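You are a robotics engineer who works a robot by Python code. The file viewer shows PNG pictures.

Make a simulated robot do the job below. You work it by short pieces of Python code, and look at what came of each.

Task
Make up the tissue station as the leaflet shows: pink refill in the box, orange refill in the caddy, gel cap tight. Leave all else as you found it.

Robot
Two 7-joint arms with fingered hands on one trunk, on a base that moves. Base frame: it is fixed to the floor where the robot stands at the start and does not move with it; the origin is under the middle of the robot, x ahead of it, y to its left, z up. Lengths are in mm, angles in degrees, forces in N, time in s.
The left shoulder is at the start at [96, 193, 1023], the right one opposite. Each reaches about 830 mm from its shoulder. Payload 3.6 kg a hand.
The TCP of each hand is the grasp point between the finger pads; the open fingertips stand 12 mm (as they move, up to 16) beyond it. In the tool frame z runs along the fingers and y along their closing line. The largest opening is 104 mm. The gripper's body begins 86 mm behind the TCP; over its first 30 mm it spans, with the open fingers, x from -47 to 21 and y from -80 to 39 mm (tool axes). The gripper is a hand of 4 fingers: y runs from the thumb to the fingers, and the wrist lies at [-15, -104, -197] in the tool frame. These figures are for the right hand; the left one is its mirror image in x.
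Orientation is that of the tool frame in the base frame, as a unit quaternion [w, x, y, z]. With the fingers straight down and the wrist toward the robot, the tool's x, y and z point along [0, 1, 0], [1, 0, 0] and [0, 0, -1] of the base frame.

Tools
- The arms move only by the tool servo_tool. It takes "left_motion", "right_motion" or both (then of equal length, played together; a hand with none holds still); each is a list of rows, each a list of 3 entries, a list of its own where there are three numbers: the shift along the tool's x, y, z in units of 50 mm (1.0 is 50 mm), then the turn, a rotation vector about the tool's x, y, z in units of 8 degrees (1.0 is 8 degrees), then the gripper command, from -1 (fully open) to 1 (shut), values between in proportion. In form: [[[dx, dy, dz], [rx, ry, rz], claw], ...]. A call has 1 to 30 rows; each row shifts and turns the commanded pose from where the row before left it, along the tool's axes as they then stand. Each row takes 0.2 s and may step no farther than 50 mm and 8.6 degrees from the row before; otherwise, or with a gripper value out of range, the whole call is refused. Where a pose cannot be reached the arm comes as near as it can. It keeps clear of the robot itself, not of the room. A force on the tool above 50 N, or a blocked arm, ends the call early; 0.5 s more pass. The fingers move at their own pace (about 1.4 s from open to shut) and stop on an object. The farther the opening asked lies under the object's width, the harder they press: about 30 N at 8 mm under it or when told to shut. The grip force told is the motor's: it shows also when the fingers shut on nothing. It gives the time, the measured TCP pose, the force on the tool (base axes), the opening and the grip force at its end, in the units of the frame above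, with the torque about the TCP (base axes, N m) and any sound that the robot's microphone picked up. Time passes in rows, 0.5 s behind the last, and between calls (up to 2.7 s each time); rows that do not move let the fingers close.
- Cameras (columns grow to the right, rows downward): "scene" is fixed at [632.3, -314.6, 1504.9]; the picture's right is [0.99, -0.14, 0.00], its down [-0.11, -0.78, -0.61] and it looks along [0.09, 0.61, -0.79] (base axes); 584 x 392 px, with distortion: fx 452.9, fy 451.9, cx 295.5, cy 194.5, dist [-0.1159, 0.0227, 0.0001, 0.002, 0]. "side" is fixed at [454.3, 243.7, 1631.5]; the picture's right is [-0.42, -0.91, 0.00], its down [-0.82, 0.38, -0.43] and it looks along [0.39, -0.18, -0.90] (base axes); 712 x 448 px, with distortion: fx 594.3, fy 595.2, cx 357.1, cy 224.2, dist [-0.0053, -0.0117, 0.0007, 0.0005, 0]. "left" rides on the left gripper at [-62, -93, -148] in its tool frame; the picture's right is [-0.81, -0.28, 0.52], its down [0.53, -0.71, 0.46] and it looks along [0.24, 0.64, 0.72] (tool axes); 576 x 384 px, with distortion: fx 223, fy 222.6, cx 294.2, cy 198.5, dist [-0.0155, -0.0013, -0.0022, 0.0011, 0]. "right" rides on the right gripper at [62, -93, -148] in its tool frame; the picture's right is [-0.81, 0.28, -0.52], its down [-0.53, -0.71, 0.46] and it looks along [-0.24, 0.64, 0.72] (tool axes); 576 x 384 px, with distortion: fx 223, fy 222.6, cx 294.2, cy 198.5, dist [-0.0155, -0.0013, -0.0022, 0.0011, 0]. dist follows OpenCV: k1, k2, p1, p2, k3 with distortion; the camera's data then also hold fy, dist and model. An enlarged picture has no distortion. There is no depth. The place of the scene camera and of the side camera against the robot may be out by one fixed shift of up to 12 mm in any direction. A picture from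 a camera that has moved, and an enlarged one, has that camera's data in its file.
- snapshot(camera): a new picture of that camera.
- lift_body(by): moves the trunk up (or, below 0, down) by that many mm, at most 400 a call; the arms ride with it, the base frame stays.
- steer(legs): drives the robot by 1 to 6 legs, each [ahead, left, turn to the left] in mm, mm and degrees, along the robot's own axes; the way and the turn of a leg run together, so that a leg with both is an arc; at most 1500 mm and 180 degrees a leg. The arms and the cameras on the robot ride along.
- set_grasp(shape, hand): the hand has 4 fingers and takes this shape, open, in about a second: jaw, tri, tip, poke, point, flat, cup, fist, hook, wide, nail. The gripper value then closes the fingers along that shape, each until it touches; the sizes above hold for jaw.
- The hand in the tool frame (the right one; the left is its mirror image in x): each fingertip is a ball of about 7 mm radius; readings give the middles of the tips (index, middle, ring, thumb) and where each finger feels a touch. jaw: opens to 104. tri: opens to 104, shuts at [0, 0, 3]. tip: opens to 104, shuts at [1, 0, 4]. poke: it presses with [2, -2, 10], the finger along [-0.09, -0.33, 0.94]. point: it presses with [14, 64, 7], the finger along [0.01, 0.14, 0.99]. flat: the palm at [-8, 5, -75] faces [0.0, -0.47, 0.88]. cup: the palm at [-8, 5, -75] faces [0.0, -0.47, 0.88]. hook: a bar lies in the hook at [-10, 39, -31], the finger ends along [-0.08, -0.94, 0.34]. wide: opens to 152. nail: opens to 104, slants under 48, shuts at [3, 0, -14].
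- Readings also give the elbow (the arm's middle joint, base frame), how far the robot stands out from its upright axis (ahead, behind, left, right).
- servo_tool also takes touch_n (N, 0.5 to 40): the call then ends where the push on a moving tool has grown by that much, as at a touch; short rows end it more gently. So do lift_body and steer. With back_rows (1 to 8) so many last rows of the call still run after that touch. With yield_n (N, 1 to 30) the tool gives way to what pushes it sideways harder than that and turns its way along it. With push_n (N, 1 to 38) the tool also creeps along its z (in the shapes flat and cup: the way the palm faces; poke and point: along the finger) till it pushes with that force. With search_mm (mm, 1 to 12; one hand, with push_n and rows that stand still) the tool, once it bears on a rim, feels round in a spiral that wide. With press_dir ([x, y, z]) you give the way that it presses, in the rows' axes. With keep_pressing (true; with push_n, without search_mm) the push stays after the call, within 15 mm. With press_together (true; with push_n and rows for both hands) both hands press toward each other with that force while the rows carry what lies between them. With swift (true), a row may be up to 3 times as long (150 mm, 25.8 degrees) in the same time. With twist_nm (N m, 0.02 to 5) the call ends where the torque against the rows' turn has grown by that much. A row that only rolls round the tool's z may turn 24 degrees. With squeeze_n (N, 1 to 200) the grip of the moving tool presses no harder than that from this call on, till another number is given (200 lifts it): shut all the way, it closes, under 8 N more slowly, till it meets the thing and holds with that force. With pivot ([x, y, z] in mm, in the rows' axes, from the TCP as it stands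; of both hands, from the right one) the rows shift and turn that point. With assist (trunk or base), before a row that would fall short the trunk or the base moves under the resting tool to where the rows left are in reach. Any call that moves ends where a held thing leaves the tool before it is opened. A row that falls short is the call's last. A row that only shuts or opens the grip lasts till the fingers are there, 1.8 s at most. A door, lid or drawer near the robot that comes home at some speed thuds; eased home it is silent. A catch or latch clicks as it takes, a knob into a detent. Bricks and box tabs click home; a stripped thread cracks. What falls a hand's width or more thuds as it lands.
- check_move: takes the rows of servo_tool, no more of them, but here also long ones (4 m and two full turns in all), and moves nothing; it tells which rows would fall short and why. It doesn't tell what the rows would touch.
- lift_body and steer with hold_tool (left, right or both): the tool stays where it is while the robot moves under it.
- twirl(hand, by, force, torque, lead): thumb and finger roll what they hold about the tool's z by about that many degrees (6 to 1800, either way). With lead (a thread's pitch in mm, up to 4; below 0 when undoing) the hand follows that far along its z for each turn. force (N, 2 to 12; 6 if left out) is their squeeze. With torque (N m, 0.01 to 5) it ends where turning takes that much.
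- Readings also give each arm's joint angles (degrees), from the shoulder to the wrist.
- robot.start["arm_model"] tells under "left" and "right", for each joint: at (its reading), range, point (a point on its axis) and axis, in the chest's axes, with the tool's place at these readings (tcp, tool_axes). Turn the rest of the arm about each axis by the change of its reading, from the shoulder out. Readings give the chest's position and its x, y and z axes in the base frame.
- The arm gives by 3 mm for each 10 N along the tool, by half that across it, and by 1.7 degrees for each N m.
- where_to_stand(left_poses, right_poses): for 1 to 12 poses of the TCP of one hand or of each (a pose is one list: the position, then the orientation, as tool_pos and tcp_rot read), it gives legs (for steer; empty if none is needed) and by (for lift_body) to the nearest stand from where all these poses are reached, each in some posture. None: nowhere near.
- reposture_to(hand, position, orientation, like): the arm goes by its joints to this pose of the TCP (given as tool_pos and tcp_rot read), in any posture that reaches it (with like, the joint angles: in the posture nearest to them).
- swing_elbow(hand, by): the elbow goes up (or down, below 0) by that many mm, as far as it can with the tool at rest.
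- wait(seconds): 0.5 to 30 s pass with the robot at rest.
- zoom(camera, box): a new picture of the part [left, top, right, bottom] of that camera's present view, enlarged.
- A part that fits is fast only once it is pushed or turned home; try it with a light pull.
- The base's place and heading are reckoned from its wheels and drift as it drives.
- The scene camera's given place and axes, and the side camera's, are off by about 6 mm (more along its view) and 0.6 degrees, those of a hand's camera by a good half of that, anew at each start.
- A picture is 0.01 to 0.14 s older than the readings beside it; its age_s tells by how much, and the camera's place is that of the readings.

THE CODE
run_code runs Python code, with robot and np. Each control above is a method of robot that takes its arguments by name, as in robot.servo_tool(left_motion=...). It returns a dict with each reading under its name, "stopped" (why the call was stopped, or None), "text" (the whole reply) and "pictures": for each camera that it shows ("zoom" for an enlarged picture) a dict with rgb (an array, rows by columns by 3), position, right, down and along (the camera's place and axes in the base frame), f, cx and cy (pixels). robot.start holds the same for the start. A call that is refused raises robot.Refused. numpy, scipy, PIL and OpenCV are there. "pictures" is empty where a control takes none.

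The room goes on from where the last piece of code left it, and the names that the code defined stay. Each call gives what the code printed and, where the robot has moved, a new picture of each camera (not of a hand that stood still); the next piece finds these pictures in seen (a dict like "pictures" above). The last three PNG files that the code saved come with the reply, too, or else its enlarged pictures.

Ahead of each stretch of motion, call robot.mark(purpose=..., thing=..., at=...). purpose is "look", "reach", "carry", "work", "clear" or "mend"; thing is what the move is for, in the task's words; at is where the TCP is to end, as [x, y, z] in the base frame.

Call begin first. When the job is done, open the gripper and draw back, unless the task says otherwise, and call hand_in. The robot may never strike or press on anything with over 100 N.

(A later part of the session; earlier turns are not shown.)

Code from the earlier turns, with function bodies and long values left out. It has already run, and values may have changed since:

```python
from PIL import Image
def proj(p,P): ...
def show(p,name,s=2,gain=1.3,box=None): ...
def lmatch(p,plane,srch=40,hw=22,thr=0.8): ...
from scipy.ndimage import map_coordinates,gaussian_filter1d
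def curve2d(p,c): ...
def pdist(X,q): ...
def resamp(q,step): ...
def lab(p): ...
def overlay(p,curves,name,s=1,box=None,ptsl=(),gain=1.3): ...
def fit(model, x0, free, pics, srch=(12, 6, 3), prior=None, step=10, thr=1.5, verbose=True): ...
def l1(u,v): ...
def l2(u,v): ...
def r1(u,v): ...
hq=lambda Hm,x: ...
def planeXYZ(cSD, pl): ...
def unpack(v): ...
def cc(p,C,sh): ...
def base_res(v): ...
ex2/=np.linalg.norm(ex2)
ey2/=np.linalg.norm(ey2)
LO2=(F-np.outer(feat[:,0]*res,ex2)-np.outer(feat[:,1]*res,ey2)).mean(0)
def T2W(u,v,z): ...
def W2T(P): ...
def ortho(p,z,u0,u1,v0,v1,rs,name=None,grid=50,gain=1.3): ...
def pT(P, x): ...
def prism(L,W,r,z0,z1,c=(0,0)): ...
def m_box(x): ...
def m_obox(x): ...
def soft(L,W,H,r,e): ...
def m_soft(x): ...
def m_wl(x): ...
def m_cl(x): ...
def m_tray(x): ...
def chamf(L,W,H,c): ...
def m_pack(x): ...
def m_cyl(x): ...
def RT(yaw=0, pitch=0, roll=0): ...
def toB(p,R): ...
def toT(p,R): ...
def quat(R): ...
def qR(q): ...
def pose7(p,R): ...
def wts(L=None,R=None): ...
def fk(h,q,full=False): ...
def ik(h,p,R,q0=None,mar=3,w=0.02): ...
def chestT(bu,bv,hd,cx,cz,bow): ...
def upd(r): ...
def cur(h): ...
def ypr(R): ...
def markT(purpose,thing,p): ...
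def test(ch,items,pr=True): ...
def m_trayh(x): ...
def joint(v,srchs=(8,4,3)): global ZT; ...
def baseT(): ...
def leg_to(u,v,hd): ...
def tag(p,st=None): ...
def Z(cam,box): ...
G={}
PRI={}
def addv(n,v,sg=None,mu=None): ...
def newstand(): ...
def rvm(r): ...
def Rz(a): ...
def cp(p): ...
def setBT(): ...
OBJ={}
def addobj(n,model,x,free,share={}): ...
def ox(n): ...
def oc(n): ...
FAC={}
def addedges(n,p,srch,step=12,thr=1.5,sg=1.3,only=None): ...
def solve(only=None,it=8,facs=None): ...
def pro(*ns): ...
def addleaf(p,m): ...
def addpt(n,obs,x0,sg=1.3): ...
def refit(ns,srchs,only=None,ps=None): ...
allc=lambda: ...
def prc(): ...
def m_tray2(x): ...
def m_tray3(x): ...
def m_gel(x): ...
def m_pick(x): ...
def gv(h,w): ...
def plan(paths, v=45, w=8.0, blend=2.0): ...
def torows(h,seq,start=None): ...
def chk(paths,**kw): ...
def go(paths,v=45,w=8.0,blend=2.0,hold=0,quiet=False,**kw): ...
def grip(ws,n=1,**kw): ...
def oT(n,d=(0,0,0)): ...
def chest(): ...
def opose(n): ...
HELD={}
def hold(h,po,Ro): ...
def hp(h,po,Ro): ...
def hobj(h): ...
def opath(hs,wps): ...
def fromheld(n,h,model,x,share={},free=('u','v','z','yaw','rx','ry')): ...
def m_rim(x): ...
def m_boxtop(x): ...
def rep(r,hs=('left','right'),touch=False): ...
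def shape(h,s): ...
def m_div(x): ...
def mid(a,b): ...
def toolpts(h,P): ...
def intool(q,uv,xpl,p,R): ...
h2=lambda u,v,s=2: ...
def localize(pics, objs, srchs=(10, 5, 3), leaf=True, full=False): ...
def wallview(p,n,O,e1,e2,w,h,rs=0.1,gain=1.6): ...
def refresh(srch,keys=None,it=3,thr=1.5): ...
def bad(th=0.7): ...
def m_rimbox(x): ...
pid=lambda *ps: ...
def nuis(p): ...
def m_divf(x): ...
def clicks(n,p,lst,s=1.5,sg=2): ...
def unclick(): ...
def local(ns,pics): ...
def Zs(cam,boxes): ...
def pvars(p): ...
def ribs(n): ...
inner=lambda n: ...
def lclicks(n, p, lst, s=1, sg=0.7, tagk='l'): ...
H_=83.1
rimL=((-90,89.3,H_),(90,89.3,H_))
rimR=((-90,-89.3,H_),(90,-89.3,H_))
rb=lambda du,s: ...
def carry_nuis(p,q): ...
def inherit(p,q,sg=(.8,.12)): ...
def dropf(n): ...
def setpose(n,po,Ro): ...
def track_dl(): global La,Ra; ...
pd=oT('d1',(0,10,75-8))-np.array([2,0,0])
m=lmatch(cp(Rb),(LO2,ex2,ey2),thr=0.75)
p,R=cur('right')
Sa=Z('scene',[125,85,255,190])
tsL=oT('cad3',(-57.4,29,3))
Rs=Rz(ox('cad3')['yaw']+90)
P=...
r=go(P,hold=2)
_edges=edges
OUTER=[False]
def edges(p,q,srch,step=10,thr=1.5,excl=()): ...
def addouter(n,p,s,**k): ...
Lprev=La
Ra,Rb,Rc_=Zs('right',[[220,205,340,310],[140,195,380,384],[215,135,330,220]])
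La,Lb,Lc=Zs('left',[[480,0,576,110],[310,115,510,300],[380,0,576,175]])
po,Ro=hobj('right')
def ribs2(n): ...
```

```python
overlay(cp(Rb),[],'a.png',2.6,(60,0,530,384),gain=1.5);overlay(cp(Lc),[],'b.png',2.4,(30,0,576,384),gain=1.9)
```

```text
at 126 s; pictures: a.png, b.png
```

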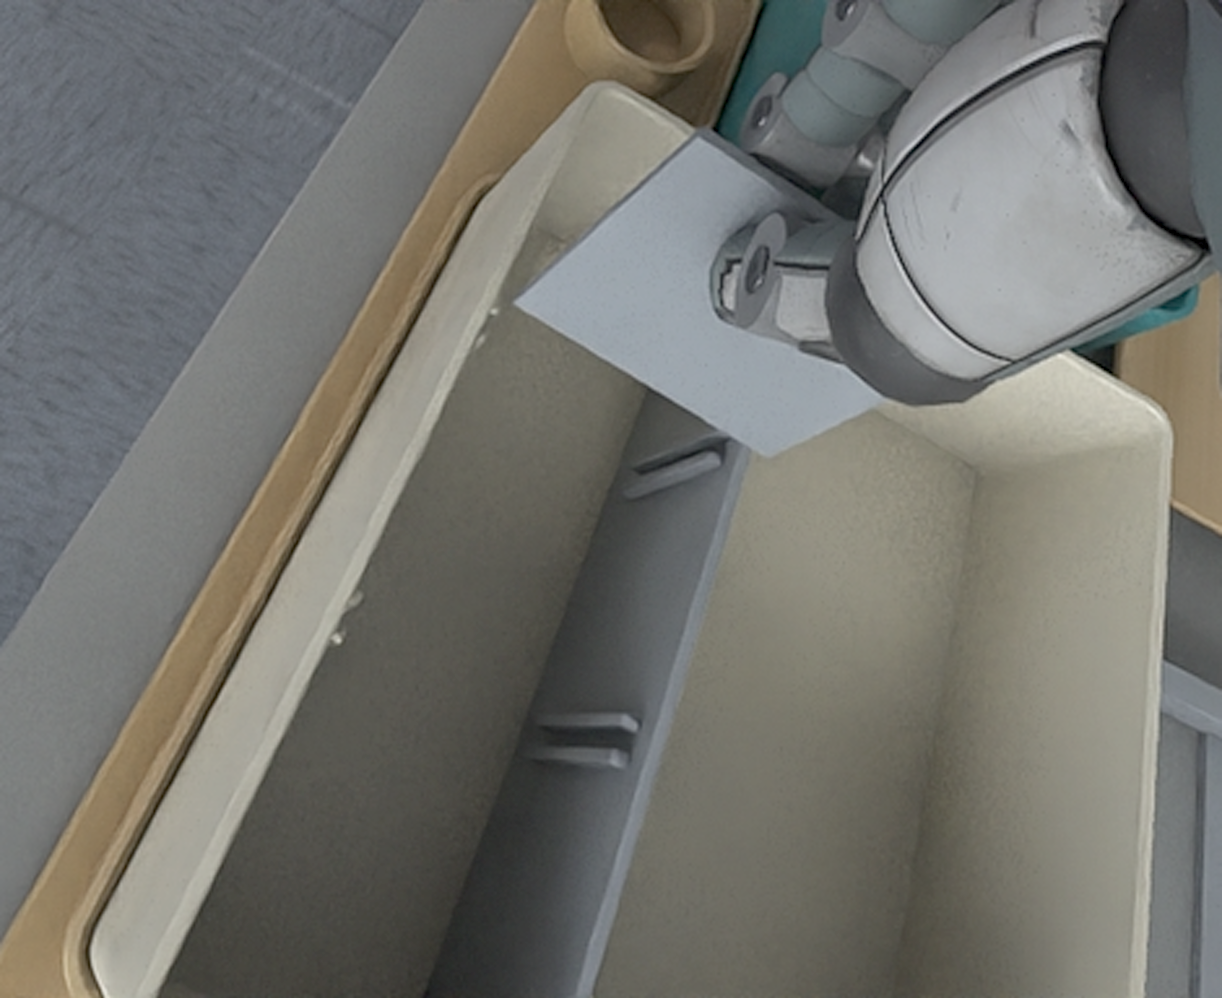

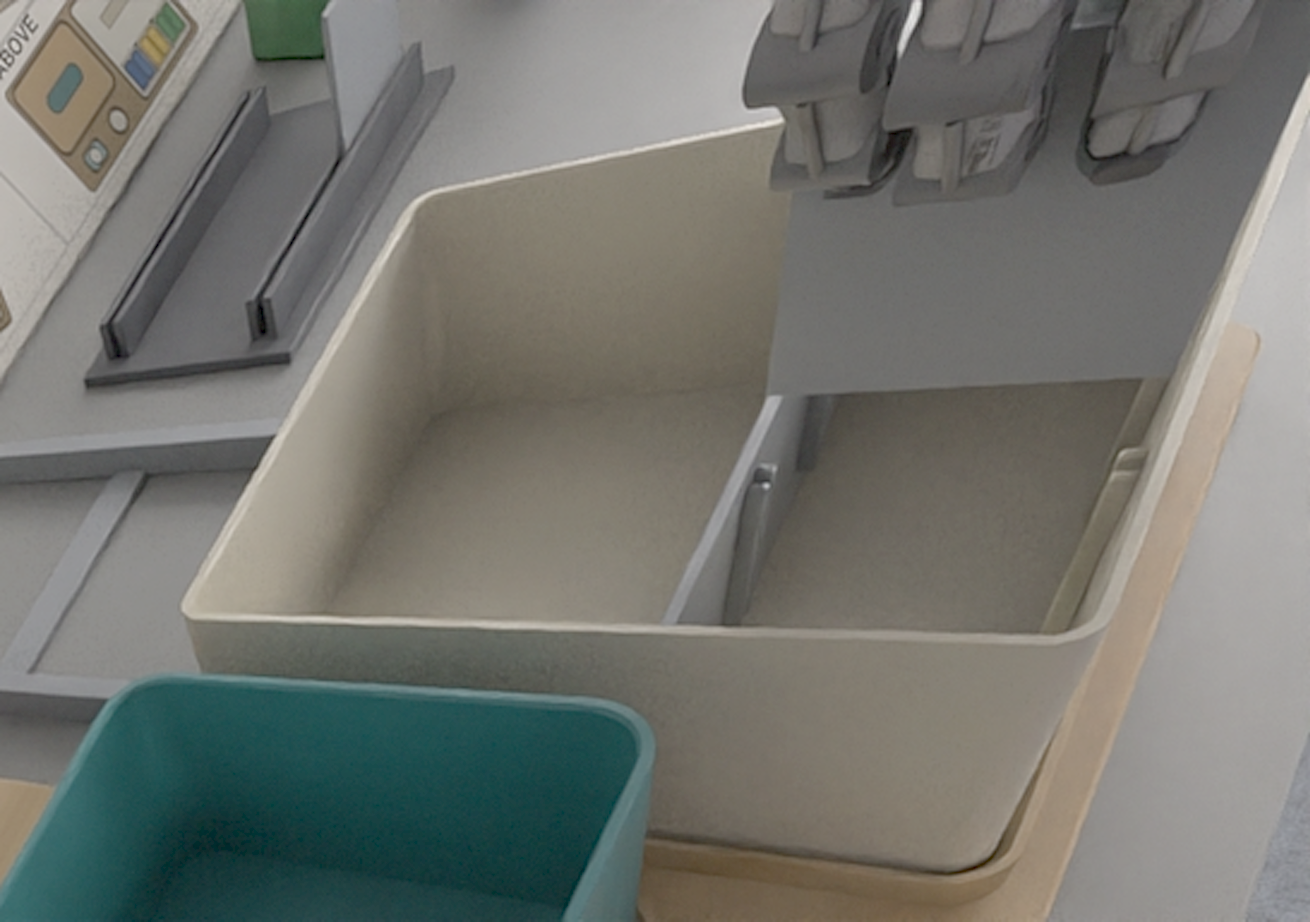

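```python
def cv_(uv,s,x0=0,y0=0): return ((uv[0]+.5)/s-.5+x0,(uv[1]+.5)/s-.5+y0)
rimB=((92.45,-90,H_),(92.45,90,H_));rimF=((-92.45,-90,H_),(-92.45,90,H_));rimFi=((-90.2,-90,H_-.3),(-90.2,90,H_-.3))
dropf('cad4');addobj('cad4',m_rimbox,dict(ox('cad3'),rx=0,ry=0),['u','v','z','yaw'],{k:'cad.'+k for k in 'LWH'});PRI['cad4.z']=(767.7,.3);PRI['cad4.u']=(623.9,.7);PRI['cad4.v']=(153.3,.7);PRI['cad4.yaw']=(-.2,.4)
for k in [k for k in FAC if k[0]=='tray' and (FAC[k]['p'] is Rb or FAC[k]['p'] is Rc_)]: del FAC[k]
lclicks('cad4',Rb,[(L,cv_(uv,2.6,60)) for L,uv in [(rimL,(625,86)),(rimL,(690,126)),(rimL,(1075,354)),(rimL,(1150,398)),(rimB,(1172,470)),(rimB,(1146,990)),(rimFi,(520,255)),(rimFi,(400,500)),(rimFi,(160,997))]],1,.5)
lclicks('cad4',Lc,[(L,cv_(uv,2.4,30)) for L,uv in [(rimR,(450,186)),(rimR,(775,120)),(rimL,(260,621)),(rimL,(1040,644)),(rimB,(390,236)),(rimB,(205,565)),(rimF,(1300,115)),(rimF,(1115,610))]],1,.5)
for n,v,s in [('rib.zb',68.5,2),('rib.zf',69.5,2),('rib.dv',0,.6),('rib.c',29,.3),('rib.ub',-27.7,.7),('rib.uf',-87,.7)]: addv(n,v,s)
def tipP(side,c,d): return (G['rib.ub'],c*G['rib.c']+3*d+G['rib.dv'],G['rib.zb']) if side=='b' else (G['rib.uf'],c*G['rib.c']+3*d,G['rib.zf'])
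RV=['rib.zb','rib.zf','rib.dv','rib.c','rib.ub','rib.uf']
def tipclicks(n,p,lst,sg=.8):
    FAC[(n+'_t',id(p))]=dict(v=pvars(p)+list(OBJ[n]['var'].values())+RV,f=lambda:((proj(cp(p),pT([tipP(*a) for a,_ in lst],ox(n)))-np.array([uv for _,uv in lst]))/sg).ravel(),p=p,fs=3)
tipclicks('cad4',Rb,[(a,cv_(uv,2.6,60)) for a,uv in [(('b',1,1),(727,437)),(('b',1,-1),(714,459)),(('b',-1,1),(634,724)),(('b',-1,-1),(623,759)),(('f',1,1),(493,312)),(('f',1,-1),(481,341)),(('f',-1,1),(357,598)),(('f',-1,-1),(338,637))]])
tipclicks('cad4',Lc,[(a,cv_(uv,2.4,30)) for a,uv in [(('b',1,-1),(768,466)),(('b',1,1),(762,481)),(('f',1,-1),(1128,450)),(('f',1,1),(1122,472))]])
solve(local(['cad4','rib'],[Ra,La]),it=8);pro('cad4');print({k:round(G[k],2) for k in RV},nuis(Ra),nuis(La),[F['r'].round(1) for k,F in FAC.items() if k[0][:5]=='cad4_'])
clicks('dsH',Ra,[((-1.5,31,0),(250,286)),((-1.5,-31,0),(536,458)),((-1.5,31,73),(457,98))],1.6,1);clicks('dsH',La,[((1.5,-31,0),(1277-922,413))],1.6,1)
solve(local(['dsH'],[]),it=8);unclick()
for s in (6,3,3): addedges('dsH',Ra,s,step=8);addedges('dsH',La,s,step=8,thr=1.0);solve(local(['dsH'],[]),it=4)
pro('dsH')
Image.fromarray(np.hstack([overlay(cp(p),oc('dsH'),None,1.3,ptsl=[proj(cp(p),pT([tipP(s,c,d) for s in 'bf' for c in(-1,1) for d in(-1,1)],ox('cad4')))]) for p in (Ra,La)])).save('a.png')
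```

```text
cad4 {'u': '624.2±0.1', 'v': '151.7±0.3', 'z': '767.8±0.2', 'yaw': '0.2±0.1', 'L': '184.9±0.2', 'W': '178.5±0.2', 'H': '83.1±0.3'} []
{'rib.zb': np.float64(71.0), 'rib.zf': np.float64(70.2), 'rib.dv': np.float64(-0.71), 'rib.c': np.float64(28.87), 'rib.ub': np.float64(-28.64), 'rib.uf': np.float64(-87.1)} [-0.90284338  2.74111278 -1.01128486] [ 1.25410045  1.45325605 -0.66856614] [array([ 0.9, -0.1,  0.3,  0.6,  0.1,  0.6, -1.5, -0.2,  0.1]), array([-2.1, -0.8, -0.6,  1.9,  1. ,  2. , -1.6,  0.5]), array([-1.3, -1.1,  1. ,  0.8,  0.2, -0.2,  0.1,  0.1,  0.5,  0.6,  0.4,
       -1. ,  0. ,  0.6,  0.9, -1. ]), array([ 0.2, -0.6, -1.1,  1.2,  1.1,  0.8, -0.1,  0.5])]
dsH {'u': '567.0±0.1', 'v': '177.9±0.1', 'z': '859.1±0.1', 'yaw': '86.8±0.1', 'rx': '0.1±0.1', 'ry': '5.1±0.1', 'W': '62.2±0.1'} [('ri', 83, 0.81), ('le', 101, 0.81)]
at 126 s; pictures: a.png
```

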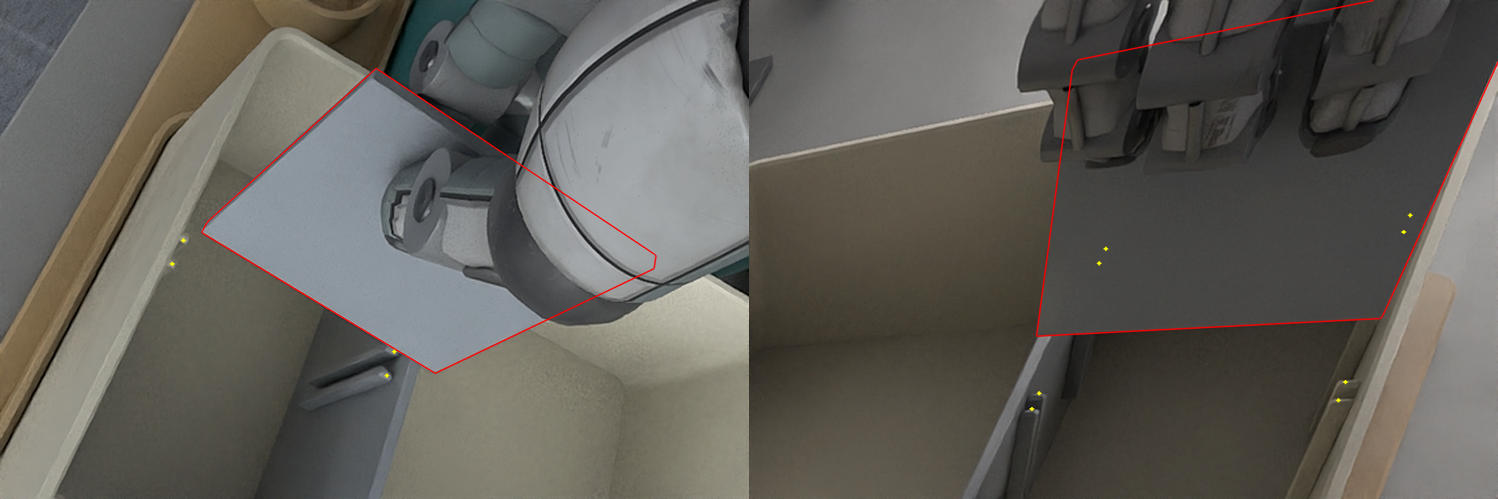

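```python
def slot(c):
    t=oT('cad4',(-57.4,c*G['rib.c']+G['rib.dv']/2,3));return t,Rz(ox('cad4')['yaw']+90+np.degrees(G['rib.dv']/58))
hold('right',*opose('dsH'));tsL,Rs=slot(1)
r=go(opath(['right'],[(tsL+[0,0,83],Rs,None,4),(tsL+[0,0,71],Rs,None,4)]),w=2,blend=0.5,hold=1,touch_n=3);print(r['right_fingertips'])
def alltips(): return pT([tipP(s,c,d) for s in 'bf' for c in(-1,1) for d in(-1,1)],ox('cad4'))
def track_ds(lbox=[480,15,576,125]):
    global Ra,La
    R_,=Zs('right',[[220,205,340,310]]);L_,=Zs('left',[lbox])
    inherit(R_,Ra);inherit(L_,La,(.3,.05));Ra,La=R_,L_
    dropf('dsH');setpose('dsH',*hobj('right'));PRI['dsH.W']=(62.2,.1)
    for s in (12,7,4,3):
        addedges('dsH',Ra,s,step=8);addedges('dsH',La,s,step=8,thr=1.0);solve(local(['dsH'],[]),it=3)
    pro('dsH')
    Image.fromarray(np.hstack([overlay(cp(p),oc('dsH'),None,1.6,ptsl=[proj(cp(p),alltips())],gain=1.5) for p in (Ra,La)])).save('a.png')
track_ds();print(tsL)
```

```text
t 130.2 stopped: None
  right [556.9 178.8 905.4] ypr [92.7  5.  -0.2] F [ 0.7 -0.4  1.1] M [0.   0.01 0.02] w 0.0 g 14.3 q [109, 41, -88, 123, 90, -50, -16]
[[5.5, 4.5, 4.1], [-9.5, 4.2, 3.9], [-26.8, 3.9, 0.0], [0.8, -8.6, 1.3]]
dsH {'u': '565.3±0.1', 'v': '179.1±0.1', 'z': '840.2±0.1', 'yaw': '90.2±0.2', 'rx': '1.6±0.1', 'ry': '-0.3±0.1', 'W': '62.4±0.1'} [('ri', 65, 0.68), ('le', 100, 0.53)]
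[566.70232063 179.98433633 770.81618394]
at 130 s; pictures: scene, right, side, a.png
```

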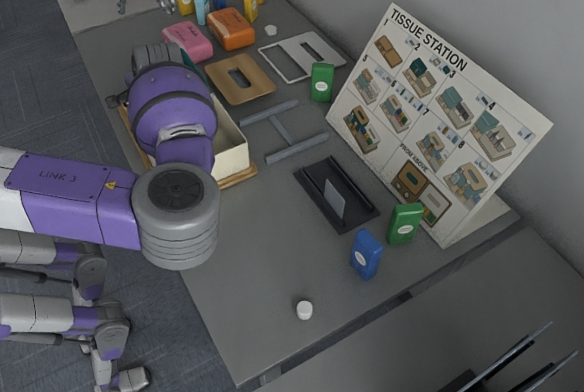

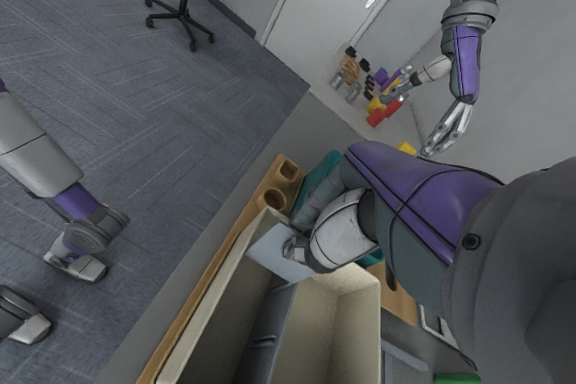

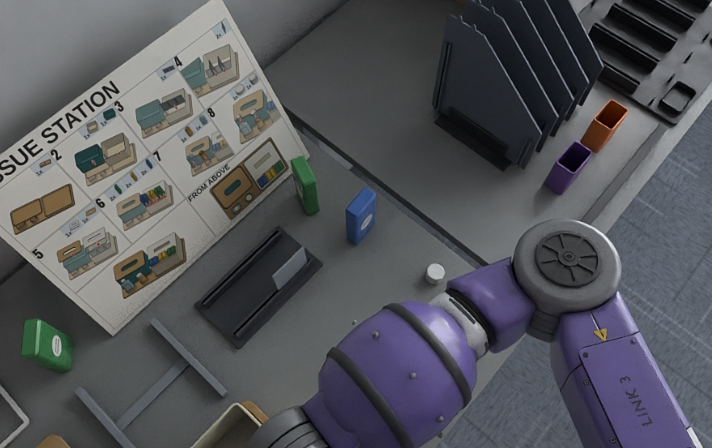

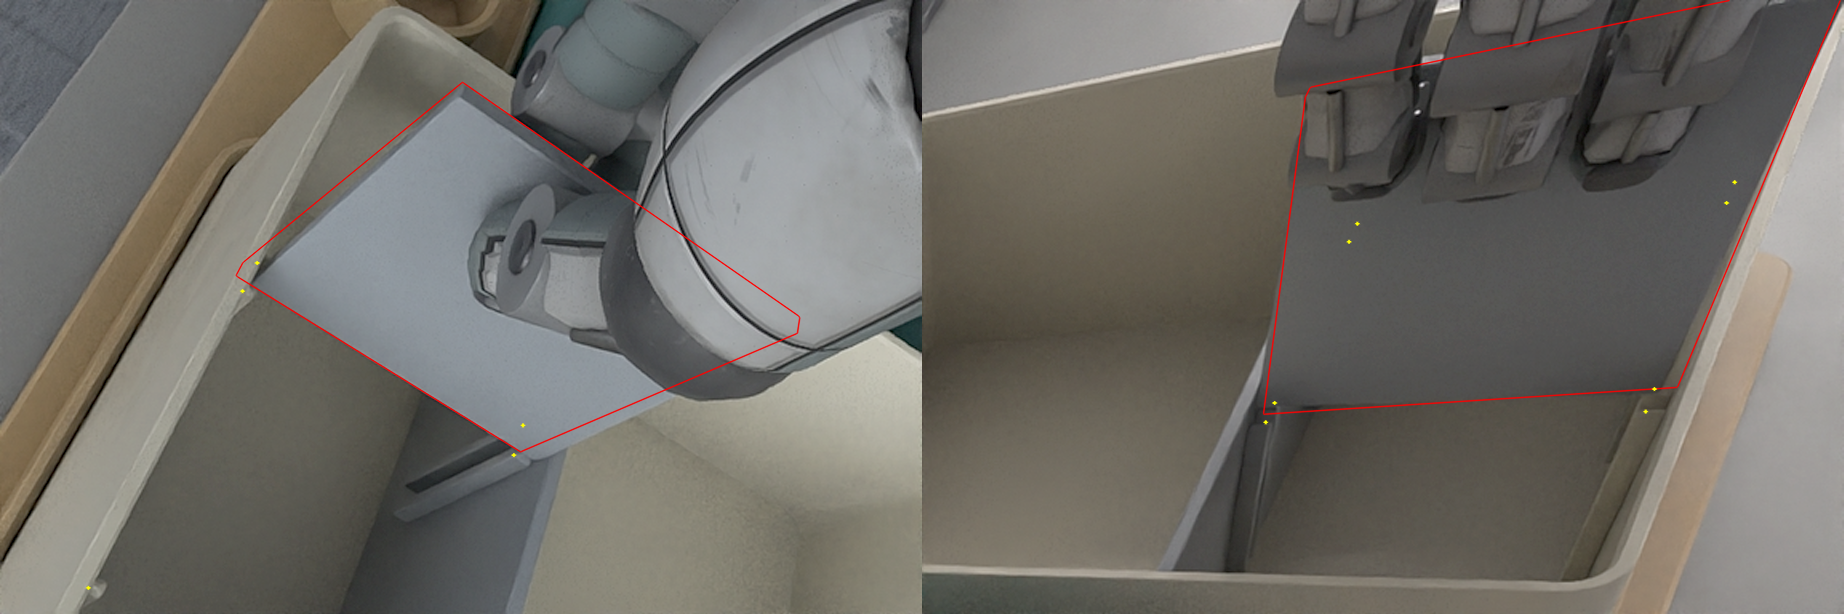

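```python
p,R=cur('right');d=np.array([0.2,0.6,0])
r=go({'right':[(p+d+[0,0,-1],R,None,1),(p+d+[0,0,-10],R,None,2.5),(p+d+[0,0,-73],R,None,5)]},blend=0.5,hold=1,touch_n=4);print('went',(cur('right')[0]-p).round(1))
Rd,=Zs('right',[[200,195,380,320]]);Lc,=Zs('left',[[480,25,576,135]])
Image.fromarray(np.hstack([overlay(q,[],None,1.2,gain=1.6) for q in (Rd,Lc)])).save('a.png')
```

```text
t 133.7 stopped: stopped in row 4 (right hand): the force on the tool changed by as much as was asked; the commanded pose now l
  right [557.5 179.9 904.5] ypr [92.7  5.  -0.2] F [-0.6 -0.3  0.6] M [ 0.03 -0.03  0.03] w 0.0 g 14.0 q [108, 41, -88, 123, 90, -50, -15]
went [ 0.6  1.1 -0.9]
at 134 s; pictures: scene, side, a.png
```

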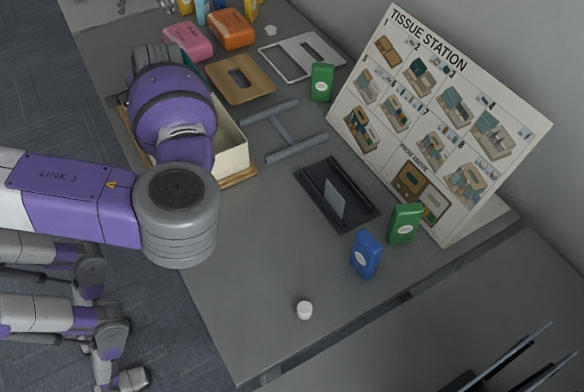

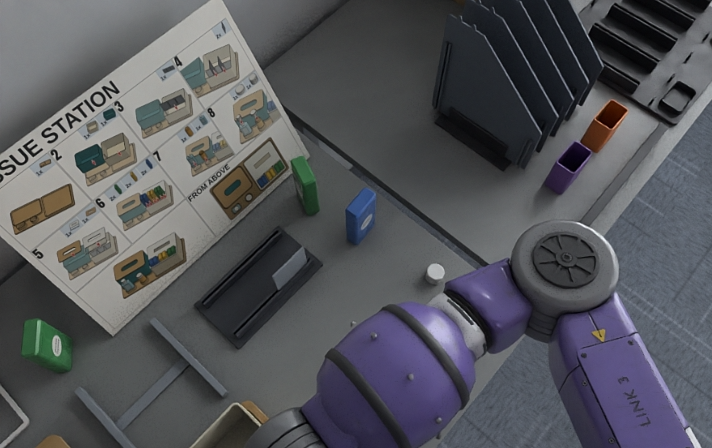

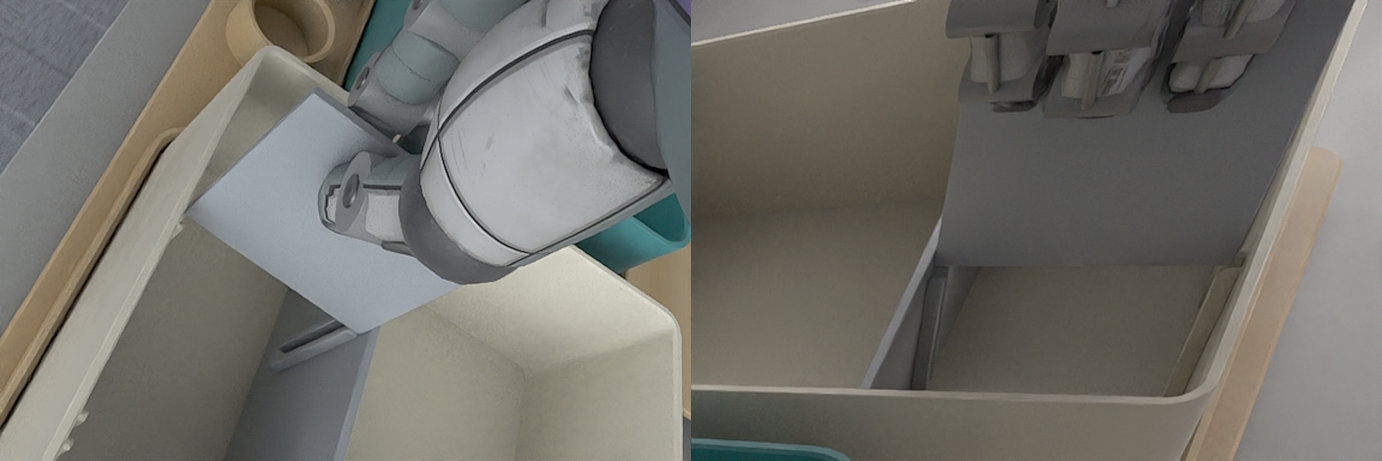

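```python
Rd,Re=Zs('right',[[280,262,335,305],[225,235,280,275]]);Lc,Ld=Zs('left',[[475,70,530,110],[535,70,576,105]])
a=np.vstack([np.hstack([overlay(q,[],None,1.1,gain=1.7) for q in qs]) for qs in ((Rd,Re),(Lc,Ld))]);Image.fromarray(a).save('a.png')
```

```text
at 136 s; pictures: a.png
```

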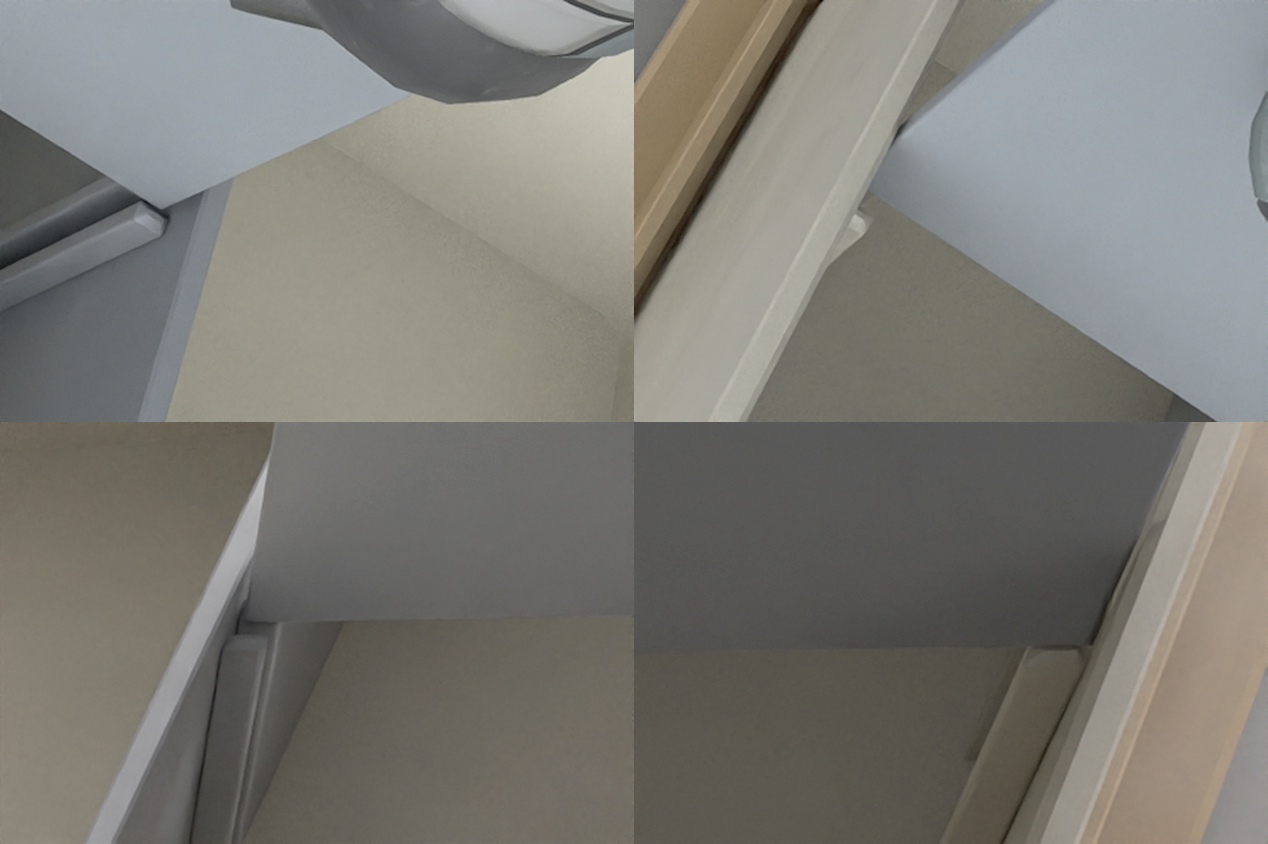

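```python
R_,Rw=Zs('right',[[220,205,340,310],[140,195,380,384]]);L_,=Zs('left',[[480,15,576,125]])
for q in (Rd,Re): q['pid']=R_['pid']
for q in (Lc,Ld): q['pid']=L_['pid']
inherit(R_,Ra,(2,.3));inherit(L_,La,(.4,.06));Ra,La=R_,L_
tipclicks('cad4',Rd,[(('b',1,-1),cv_((148,211),1.1))],2);tipclicks('cad4',Re,[(('f',1,-1),cv_((861-634,220),1.1))],2)
tipclicks('cad4',Lc,[(('b',1,1),cv_((258,638-422),1.1))],2);tipclicks('cad4',Ld,[(('f',1,1),cv_((1042-634,651-422),1.1))],2)
solve(local([],[Ra,La]),it=4)
for s in (5,3): addedges('cad4',Rw,s);solve(local([],[Ra,La]),it=3)
dropf('dsH');setpose('dsH',*hobj('right'))
clicks('dsH',Rd,[((-1.5,-31.1,0),(160,209))],1.1,1.5);clicks('dsH',Lc,[((1.5,-31.1,0),(246,621-422))],1.1,1.5);clicks('dsH',Ld,[((1.5,31.1,0),(1092-634,644-422))],1.1,1.5)
solve(local(['dsH'],[]),it=5)
for s in (8,4,3):
    for q in (Ra,La,Rd,Re): addedges('dsH',q,s,step=8 if q is Ra or q is La else 25,thr=1.0)
    solve(local(['dsH'],[]),it=3)
unclick();pro('dsH');print(slot(1)[0],nuis(Ra))
Image.fromarray(np.hstack([overlay(cp(p),oc('dsH'),None,1.3,ptsl=[proj(cp(p),alltips())],gain=1.5) for p in (Ra,La)])).save('a.png')
```

```text
dsH {'u': '566.1±0.0', 'v': '182.6±0.0', 'z': '840.4±0.1', 'yaw': '84.0±0.1', 'rx': '2.9±0.1', 'ry': '-4.0±0.1', 'W': '62.3±0.1'} [('ri', 81, 0.47), ('le', 98, 0.35), ('ri', 13, 0.46), ('ri', 10, 0.4)]
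[566.70232063 179.98433633 770.81618394] [-2.0095986   1.75031095 -1.41132815]
at 138 s; pictures: a.png
```

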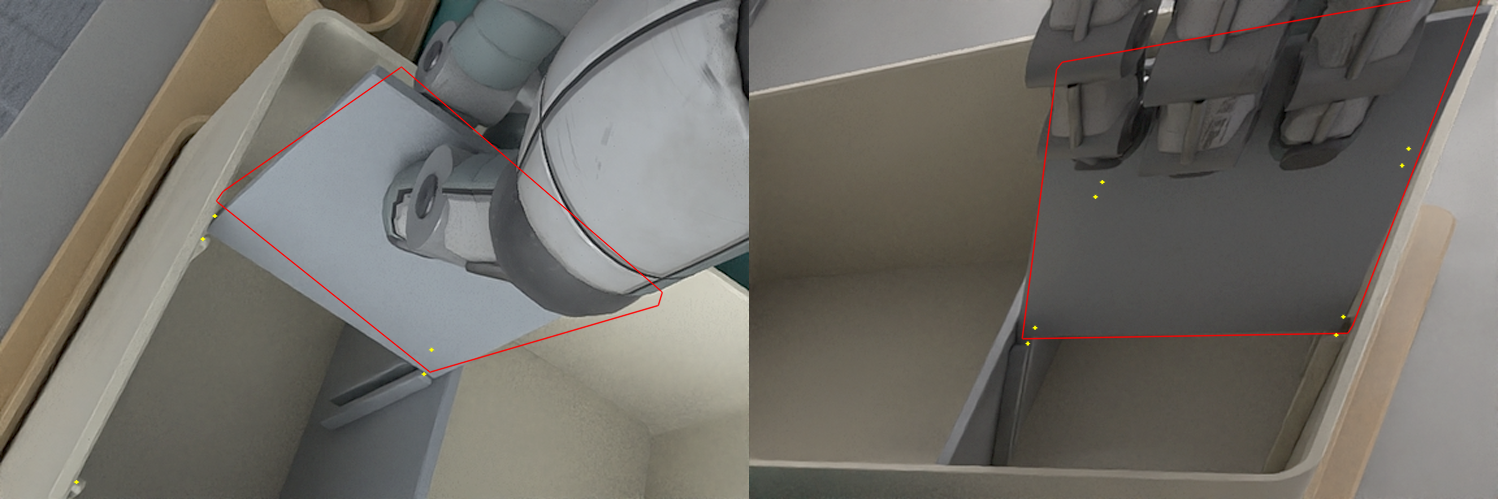

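```python
dropf('dsH');setpose('dsH',*hobj('right'));print({k:round(v,1) for k,v in ox('dsH').items()})
clicks('dsH',Ra,[((-1.5,31.1,73),(372,78)),((1.5,31.1,73),(377,67)),((-1.5,-31.1,0),(437,377)),((-1.5,31.1,0),(202,231))],1.3,1)
clicks('dsH',La,[((1.5,-31.1,0),(1023-749,338)),((1.5,31.1,0),(1349-749,332)),((1.5,31.1,73),(1487-749,15))],1.3,1)
solve(local(['dsH'],[Ra]),it=6);pro('dsH');print([F['r'].round(1) for k,F in FAC.items() if k[0]=='dsH'],nuis(Ra))
Image.fromarray(np.hstack([overlay(cp(p),oc('dsH'),None,1.3,ptsl=[proj(cp(p),alltips())],gain=1.5) for p in (Ra,La)])).save('a.png')
```

```text
{'u': 566.4, 'v': 180.4, 'z': 838.6, 'yaw': 89.8, 'rx': -0.3, 'ry': -0.0, 'T': 3, 'W': np.float64(62.3), 'H': 73}
dsH {'u': '566.8±0.1', 'v': '179.5±0.2', 'z': '838.2±0.2', 'yaw': '88.7±0.3', 'rx': '0.1±0.1', 'ry': '0.5±0.3', 'W': '62.2±0.1'} [('ri', 8, 0.62), ('le', 6, 0.17)]
[array([ 0.4,  0.5,  1.1, -0.7, -4.1,  0.3, -0.7, -1.1]), array([-3.4,  1. , -2.7, -2.4,  2.2,  0.1])] [-2.02830591  2.37896075 -1.03288965]
at 138 s; pictures: a.png
```

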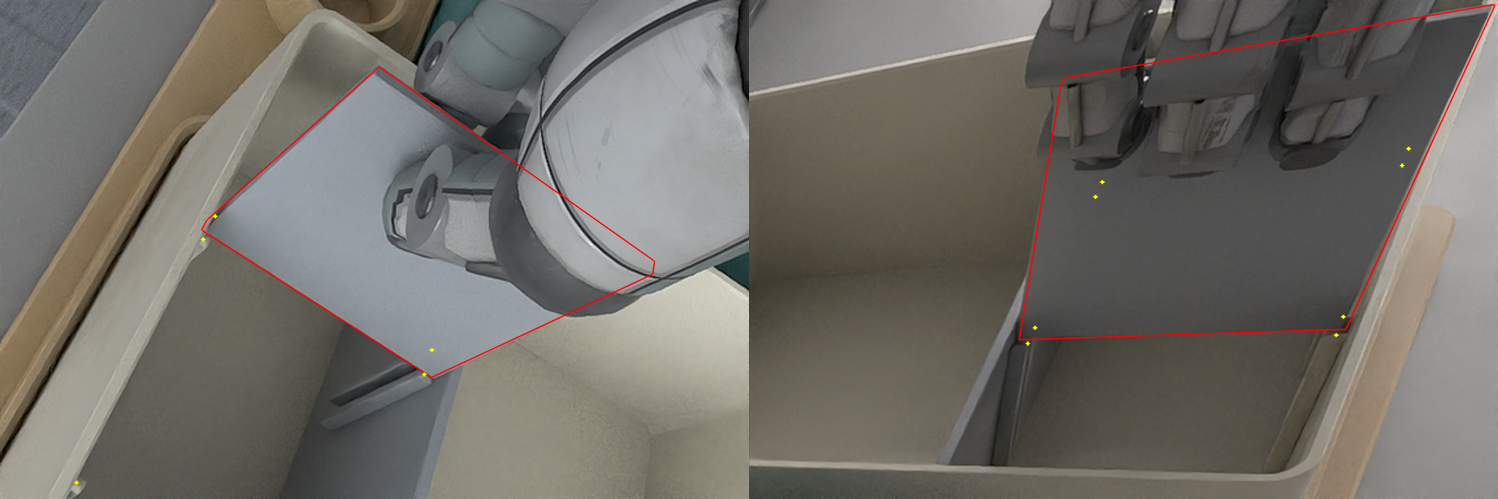

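```python
unclick()
po=oT('dsH');hold('right',po,np.eye(3));M=Rz(2.0);p0=cur('right')[0]
d=np.array([-.2,0.2,0])
r=go(opath(['right'],[(po+d+[0,0,1],M,None,1),(po+d+[0,0,-9],M,None,2.5),(po+d+[0,0,-72],M,None,5)]),w=1.5,blend=0,hold=1,touch_n=5);print('went',(cur('right')[0]-p0).round(1))
def corners_view():
    Rd,Re=Zs('right',[[280,262,335,305],[225,235,280,275]]);Lc,Ld=Zs('left',[[475,70,530,110],[535,70,576,105]])
    a=np.vstack([np.hstack([overlay(q,[],None,0.8,gain=1.7) for q in qs]) for qs in ((Rd,Re),(Lc,Ld))]);Image.fromarray(a).save('a.png')
corners_view()
```

```text
t 144.6 stopped: stopped in row 19 (right hand): the force on the tool changed by as much as was asked; the commanded pose now 
  right [558.  180.  836.6] ypr [94.6  4.9 -0.1] F [-0.7  0.4  2.1] M [-0.02  0.03 -0.02] w 0.0 g 13.7 q [100, 40, -91, 118, 85, -46, -22]
went [  0.5   0.1 -67.9]
at 145 s; pictures: scene, right, side, a.png
```

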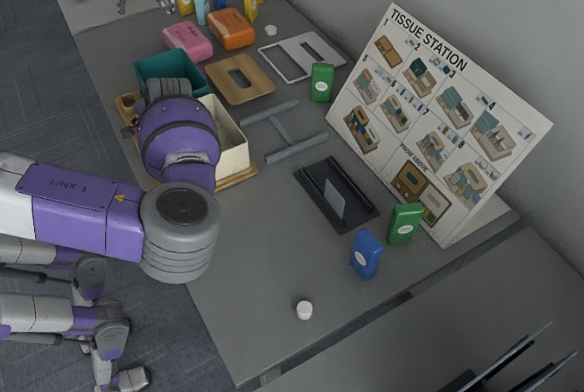

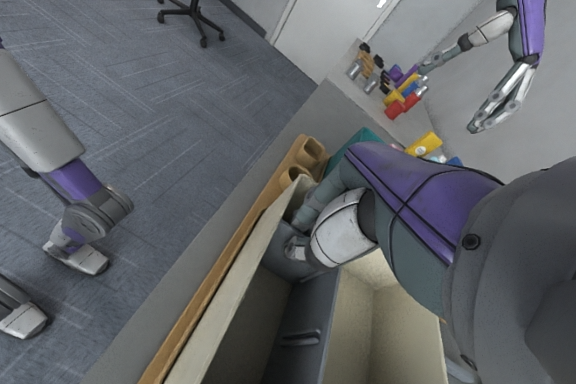

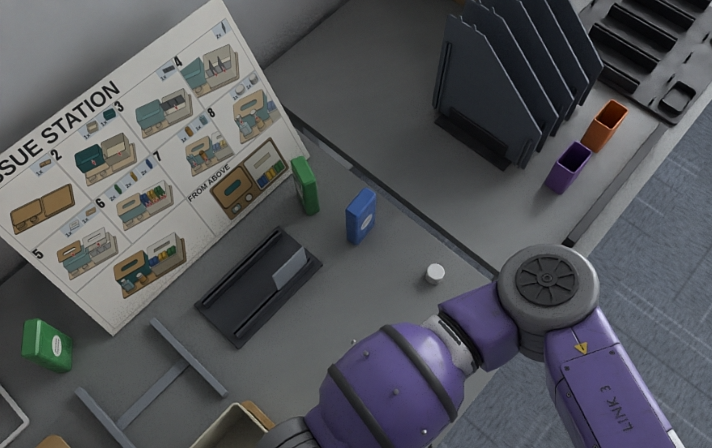

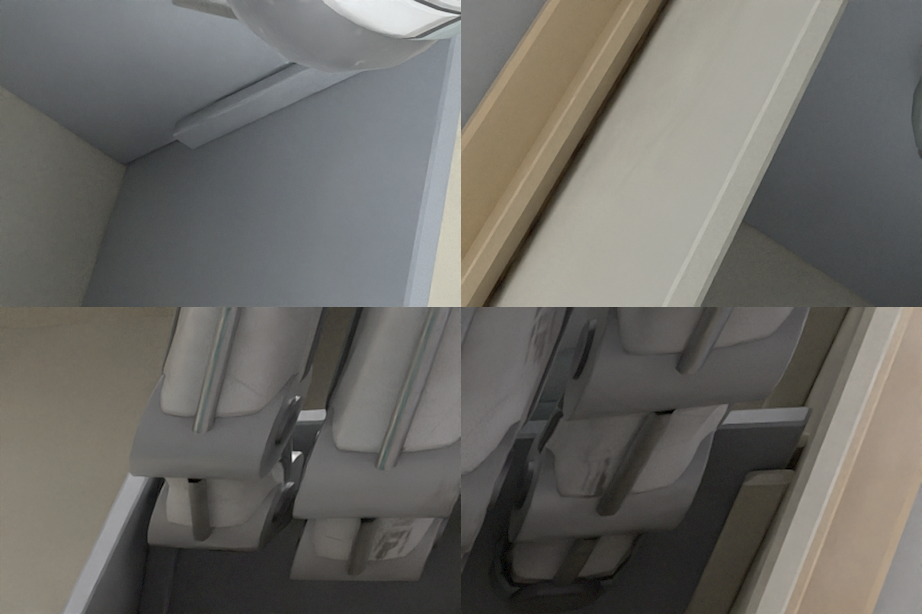

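```python
p,R=cur('right');Rins=R.copy();pins=p.copy();markT('clear','short divider',p+[0,0,50])
r=grip({'right':14})
pd=oT('d2',(0,10,75-8))-np.array([2.5,0,0]);print(pd)
P={'right':[(p+[0,0,55],R,16,25),(pd+[-20,20,65],RT(0),28),(pd+[0,0,30],RT(0),28,25),(pd,RT(0),28,15)]}
markT('reach','short divider',pd);r=go(P)
Ra,Rb=Zs('right',[[220,190,380,320],[110,0,440,220]])
m=lmatch(cp(Rb),(LO2,ex2,ey2),thr=0.75);print(len(m));addleaf(Rb,m)
solve(local([],[Ra]),it=3)
for s in (10,5,3): addedges('d2',Ra,s,thr=2.5);solve(local([],[Ra]),it=3)
p,R=cur('right');print(nuis(Ra),'plate in tool',R.T@(oT('d2',(0,0,75))-p-nuis(Ra)))
overlay(cp(Ra),oc('d2'),'a.png',1)
```

```text
t 146.2 stopped: None
  right [558.1 180.  836.1] ypr [94.6  4.9 -0.1] F [-0.4  0.3  0.2] M [-0.   -0.03 -0.02] w 13.3 g 0.0 q [100, 40, -91, 118, 85, -46, -22]
[ 802.66221978 -110.65203405  829.86892899]
t 150.6 stopped: None
  right [ 803.3 -110.6  829.2] ypr [-0.1 -0.   0. ] F [1.2 0.2 0.2] M [-0.01  0.    0.03] w 27.3 g 0.1 q [101, 54, -84, 90, 52, -53, 48]
30
[ 2.80942723 -1.3031594  -1.78354157] plate in tool [ -8.78189941  -0.96550015 -10.45247056]
at 151 s; pictures: scene, right, side, a.png
```

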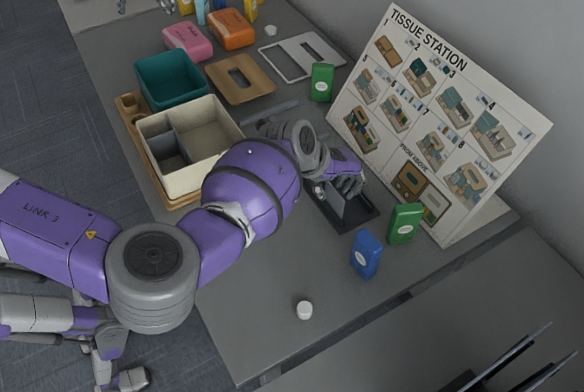

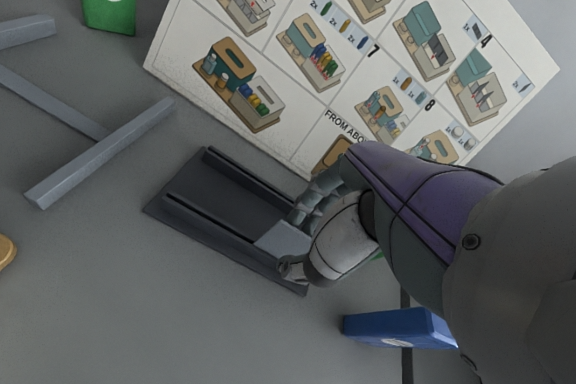

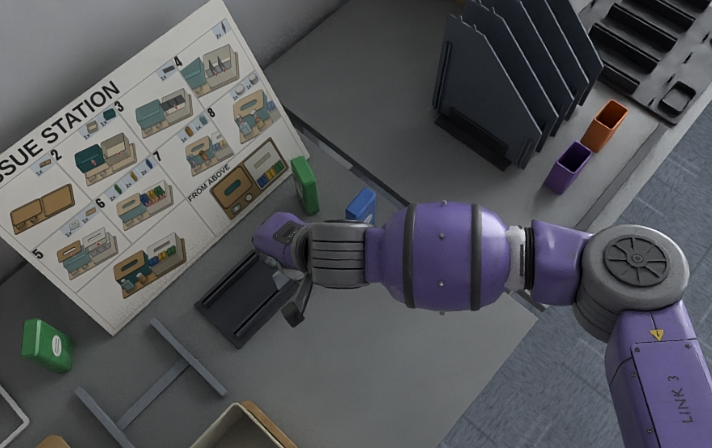

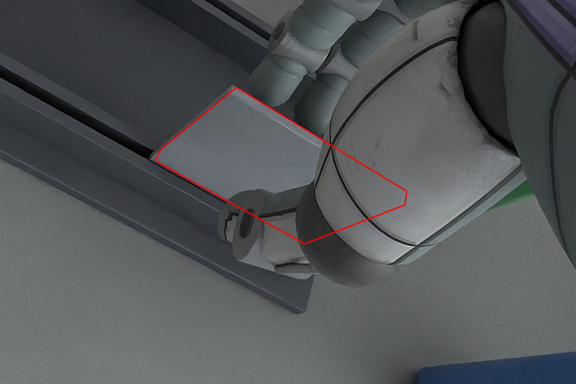

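```python
r=grip({'right':0},squeeze_n=14)
p,R=cur('right');ph=pins+[0,-57.7,86]
P={'right':[(p+[0,0,35],R,None,15),(p+[0,0,115],R,None,35),(np.r_[ph[:2],p[2]+115],Rins,None,42),(ph,Rins,None,15)]}
markT('carry','short divider',pins+[0,-57.7,0]);r=go(P,hold=2);print(r['right_fingertips'])
```

```text
t 154.3 stopped: None
  right [ 804.5 -110.5  831.8] ypr [0.1 0.1 0.1] F [ 3.4 -0.5 -0.1] M [ 0.01 -0.02  0.03] w 0.0 g 13.9 q [101, 54, -84, 90, 52, -52, 47]
t 159.2 stopped: None
  right [556.2 123.5 922.1] ypr [94.7  4.9 -0.1] F [-0.9  0.3  0. ] M [ 0.03 -0.01  0.01] w 0.0 g 13.9 q [105, 51, -80, 125, 99, -56, -27]
[[5.2, 3.4, 4.0], [-11.3, 4.3, 3.4], [-28.6, 3.3, -0.3], [-0.9, -9.0, 2.4]]
at 159 s; pictures: scene, right, side
```

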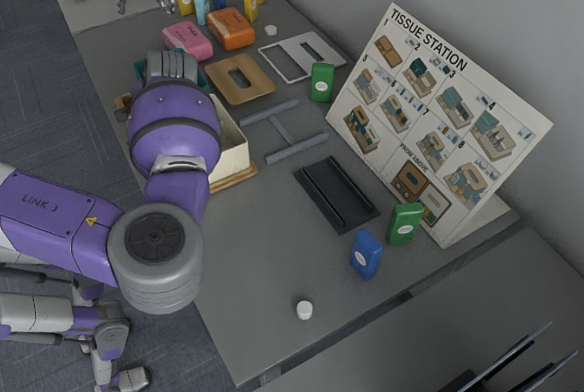

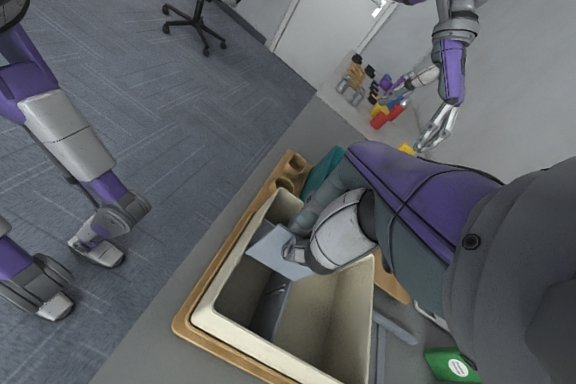

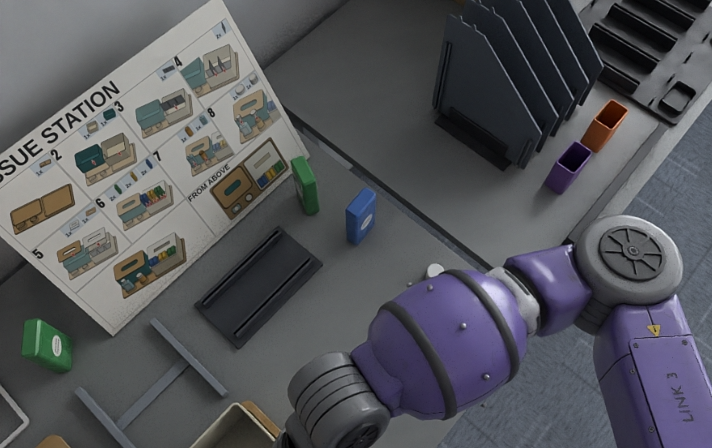

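```python
Lprev=La
Ra,=Zs('right',[[195,150,385,330]]);La,=Zs('left',[[440,0,576,130]])
inherit(La,Lprev,(.6,.1))
overlay(cp(Ra),[],'a.png',2.6,(60,0,530,384),gain=1.5);overlay(cp(La),[],'b.png',2.2,gain=1.9)
```

```text
at 161 s; pictures: a.png, b.png
```

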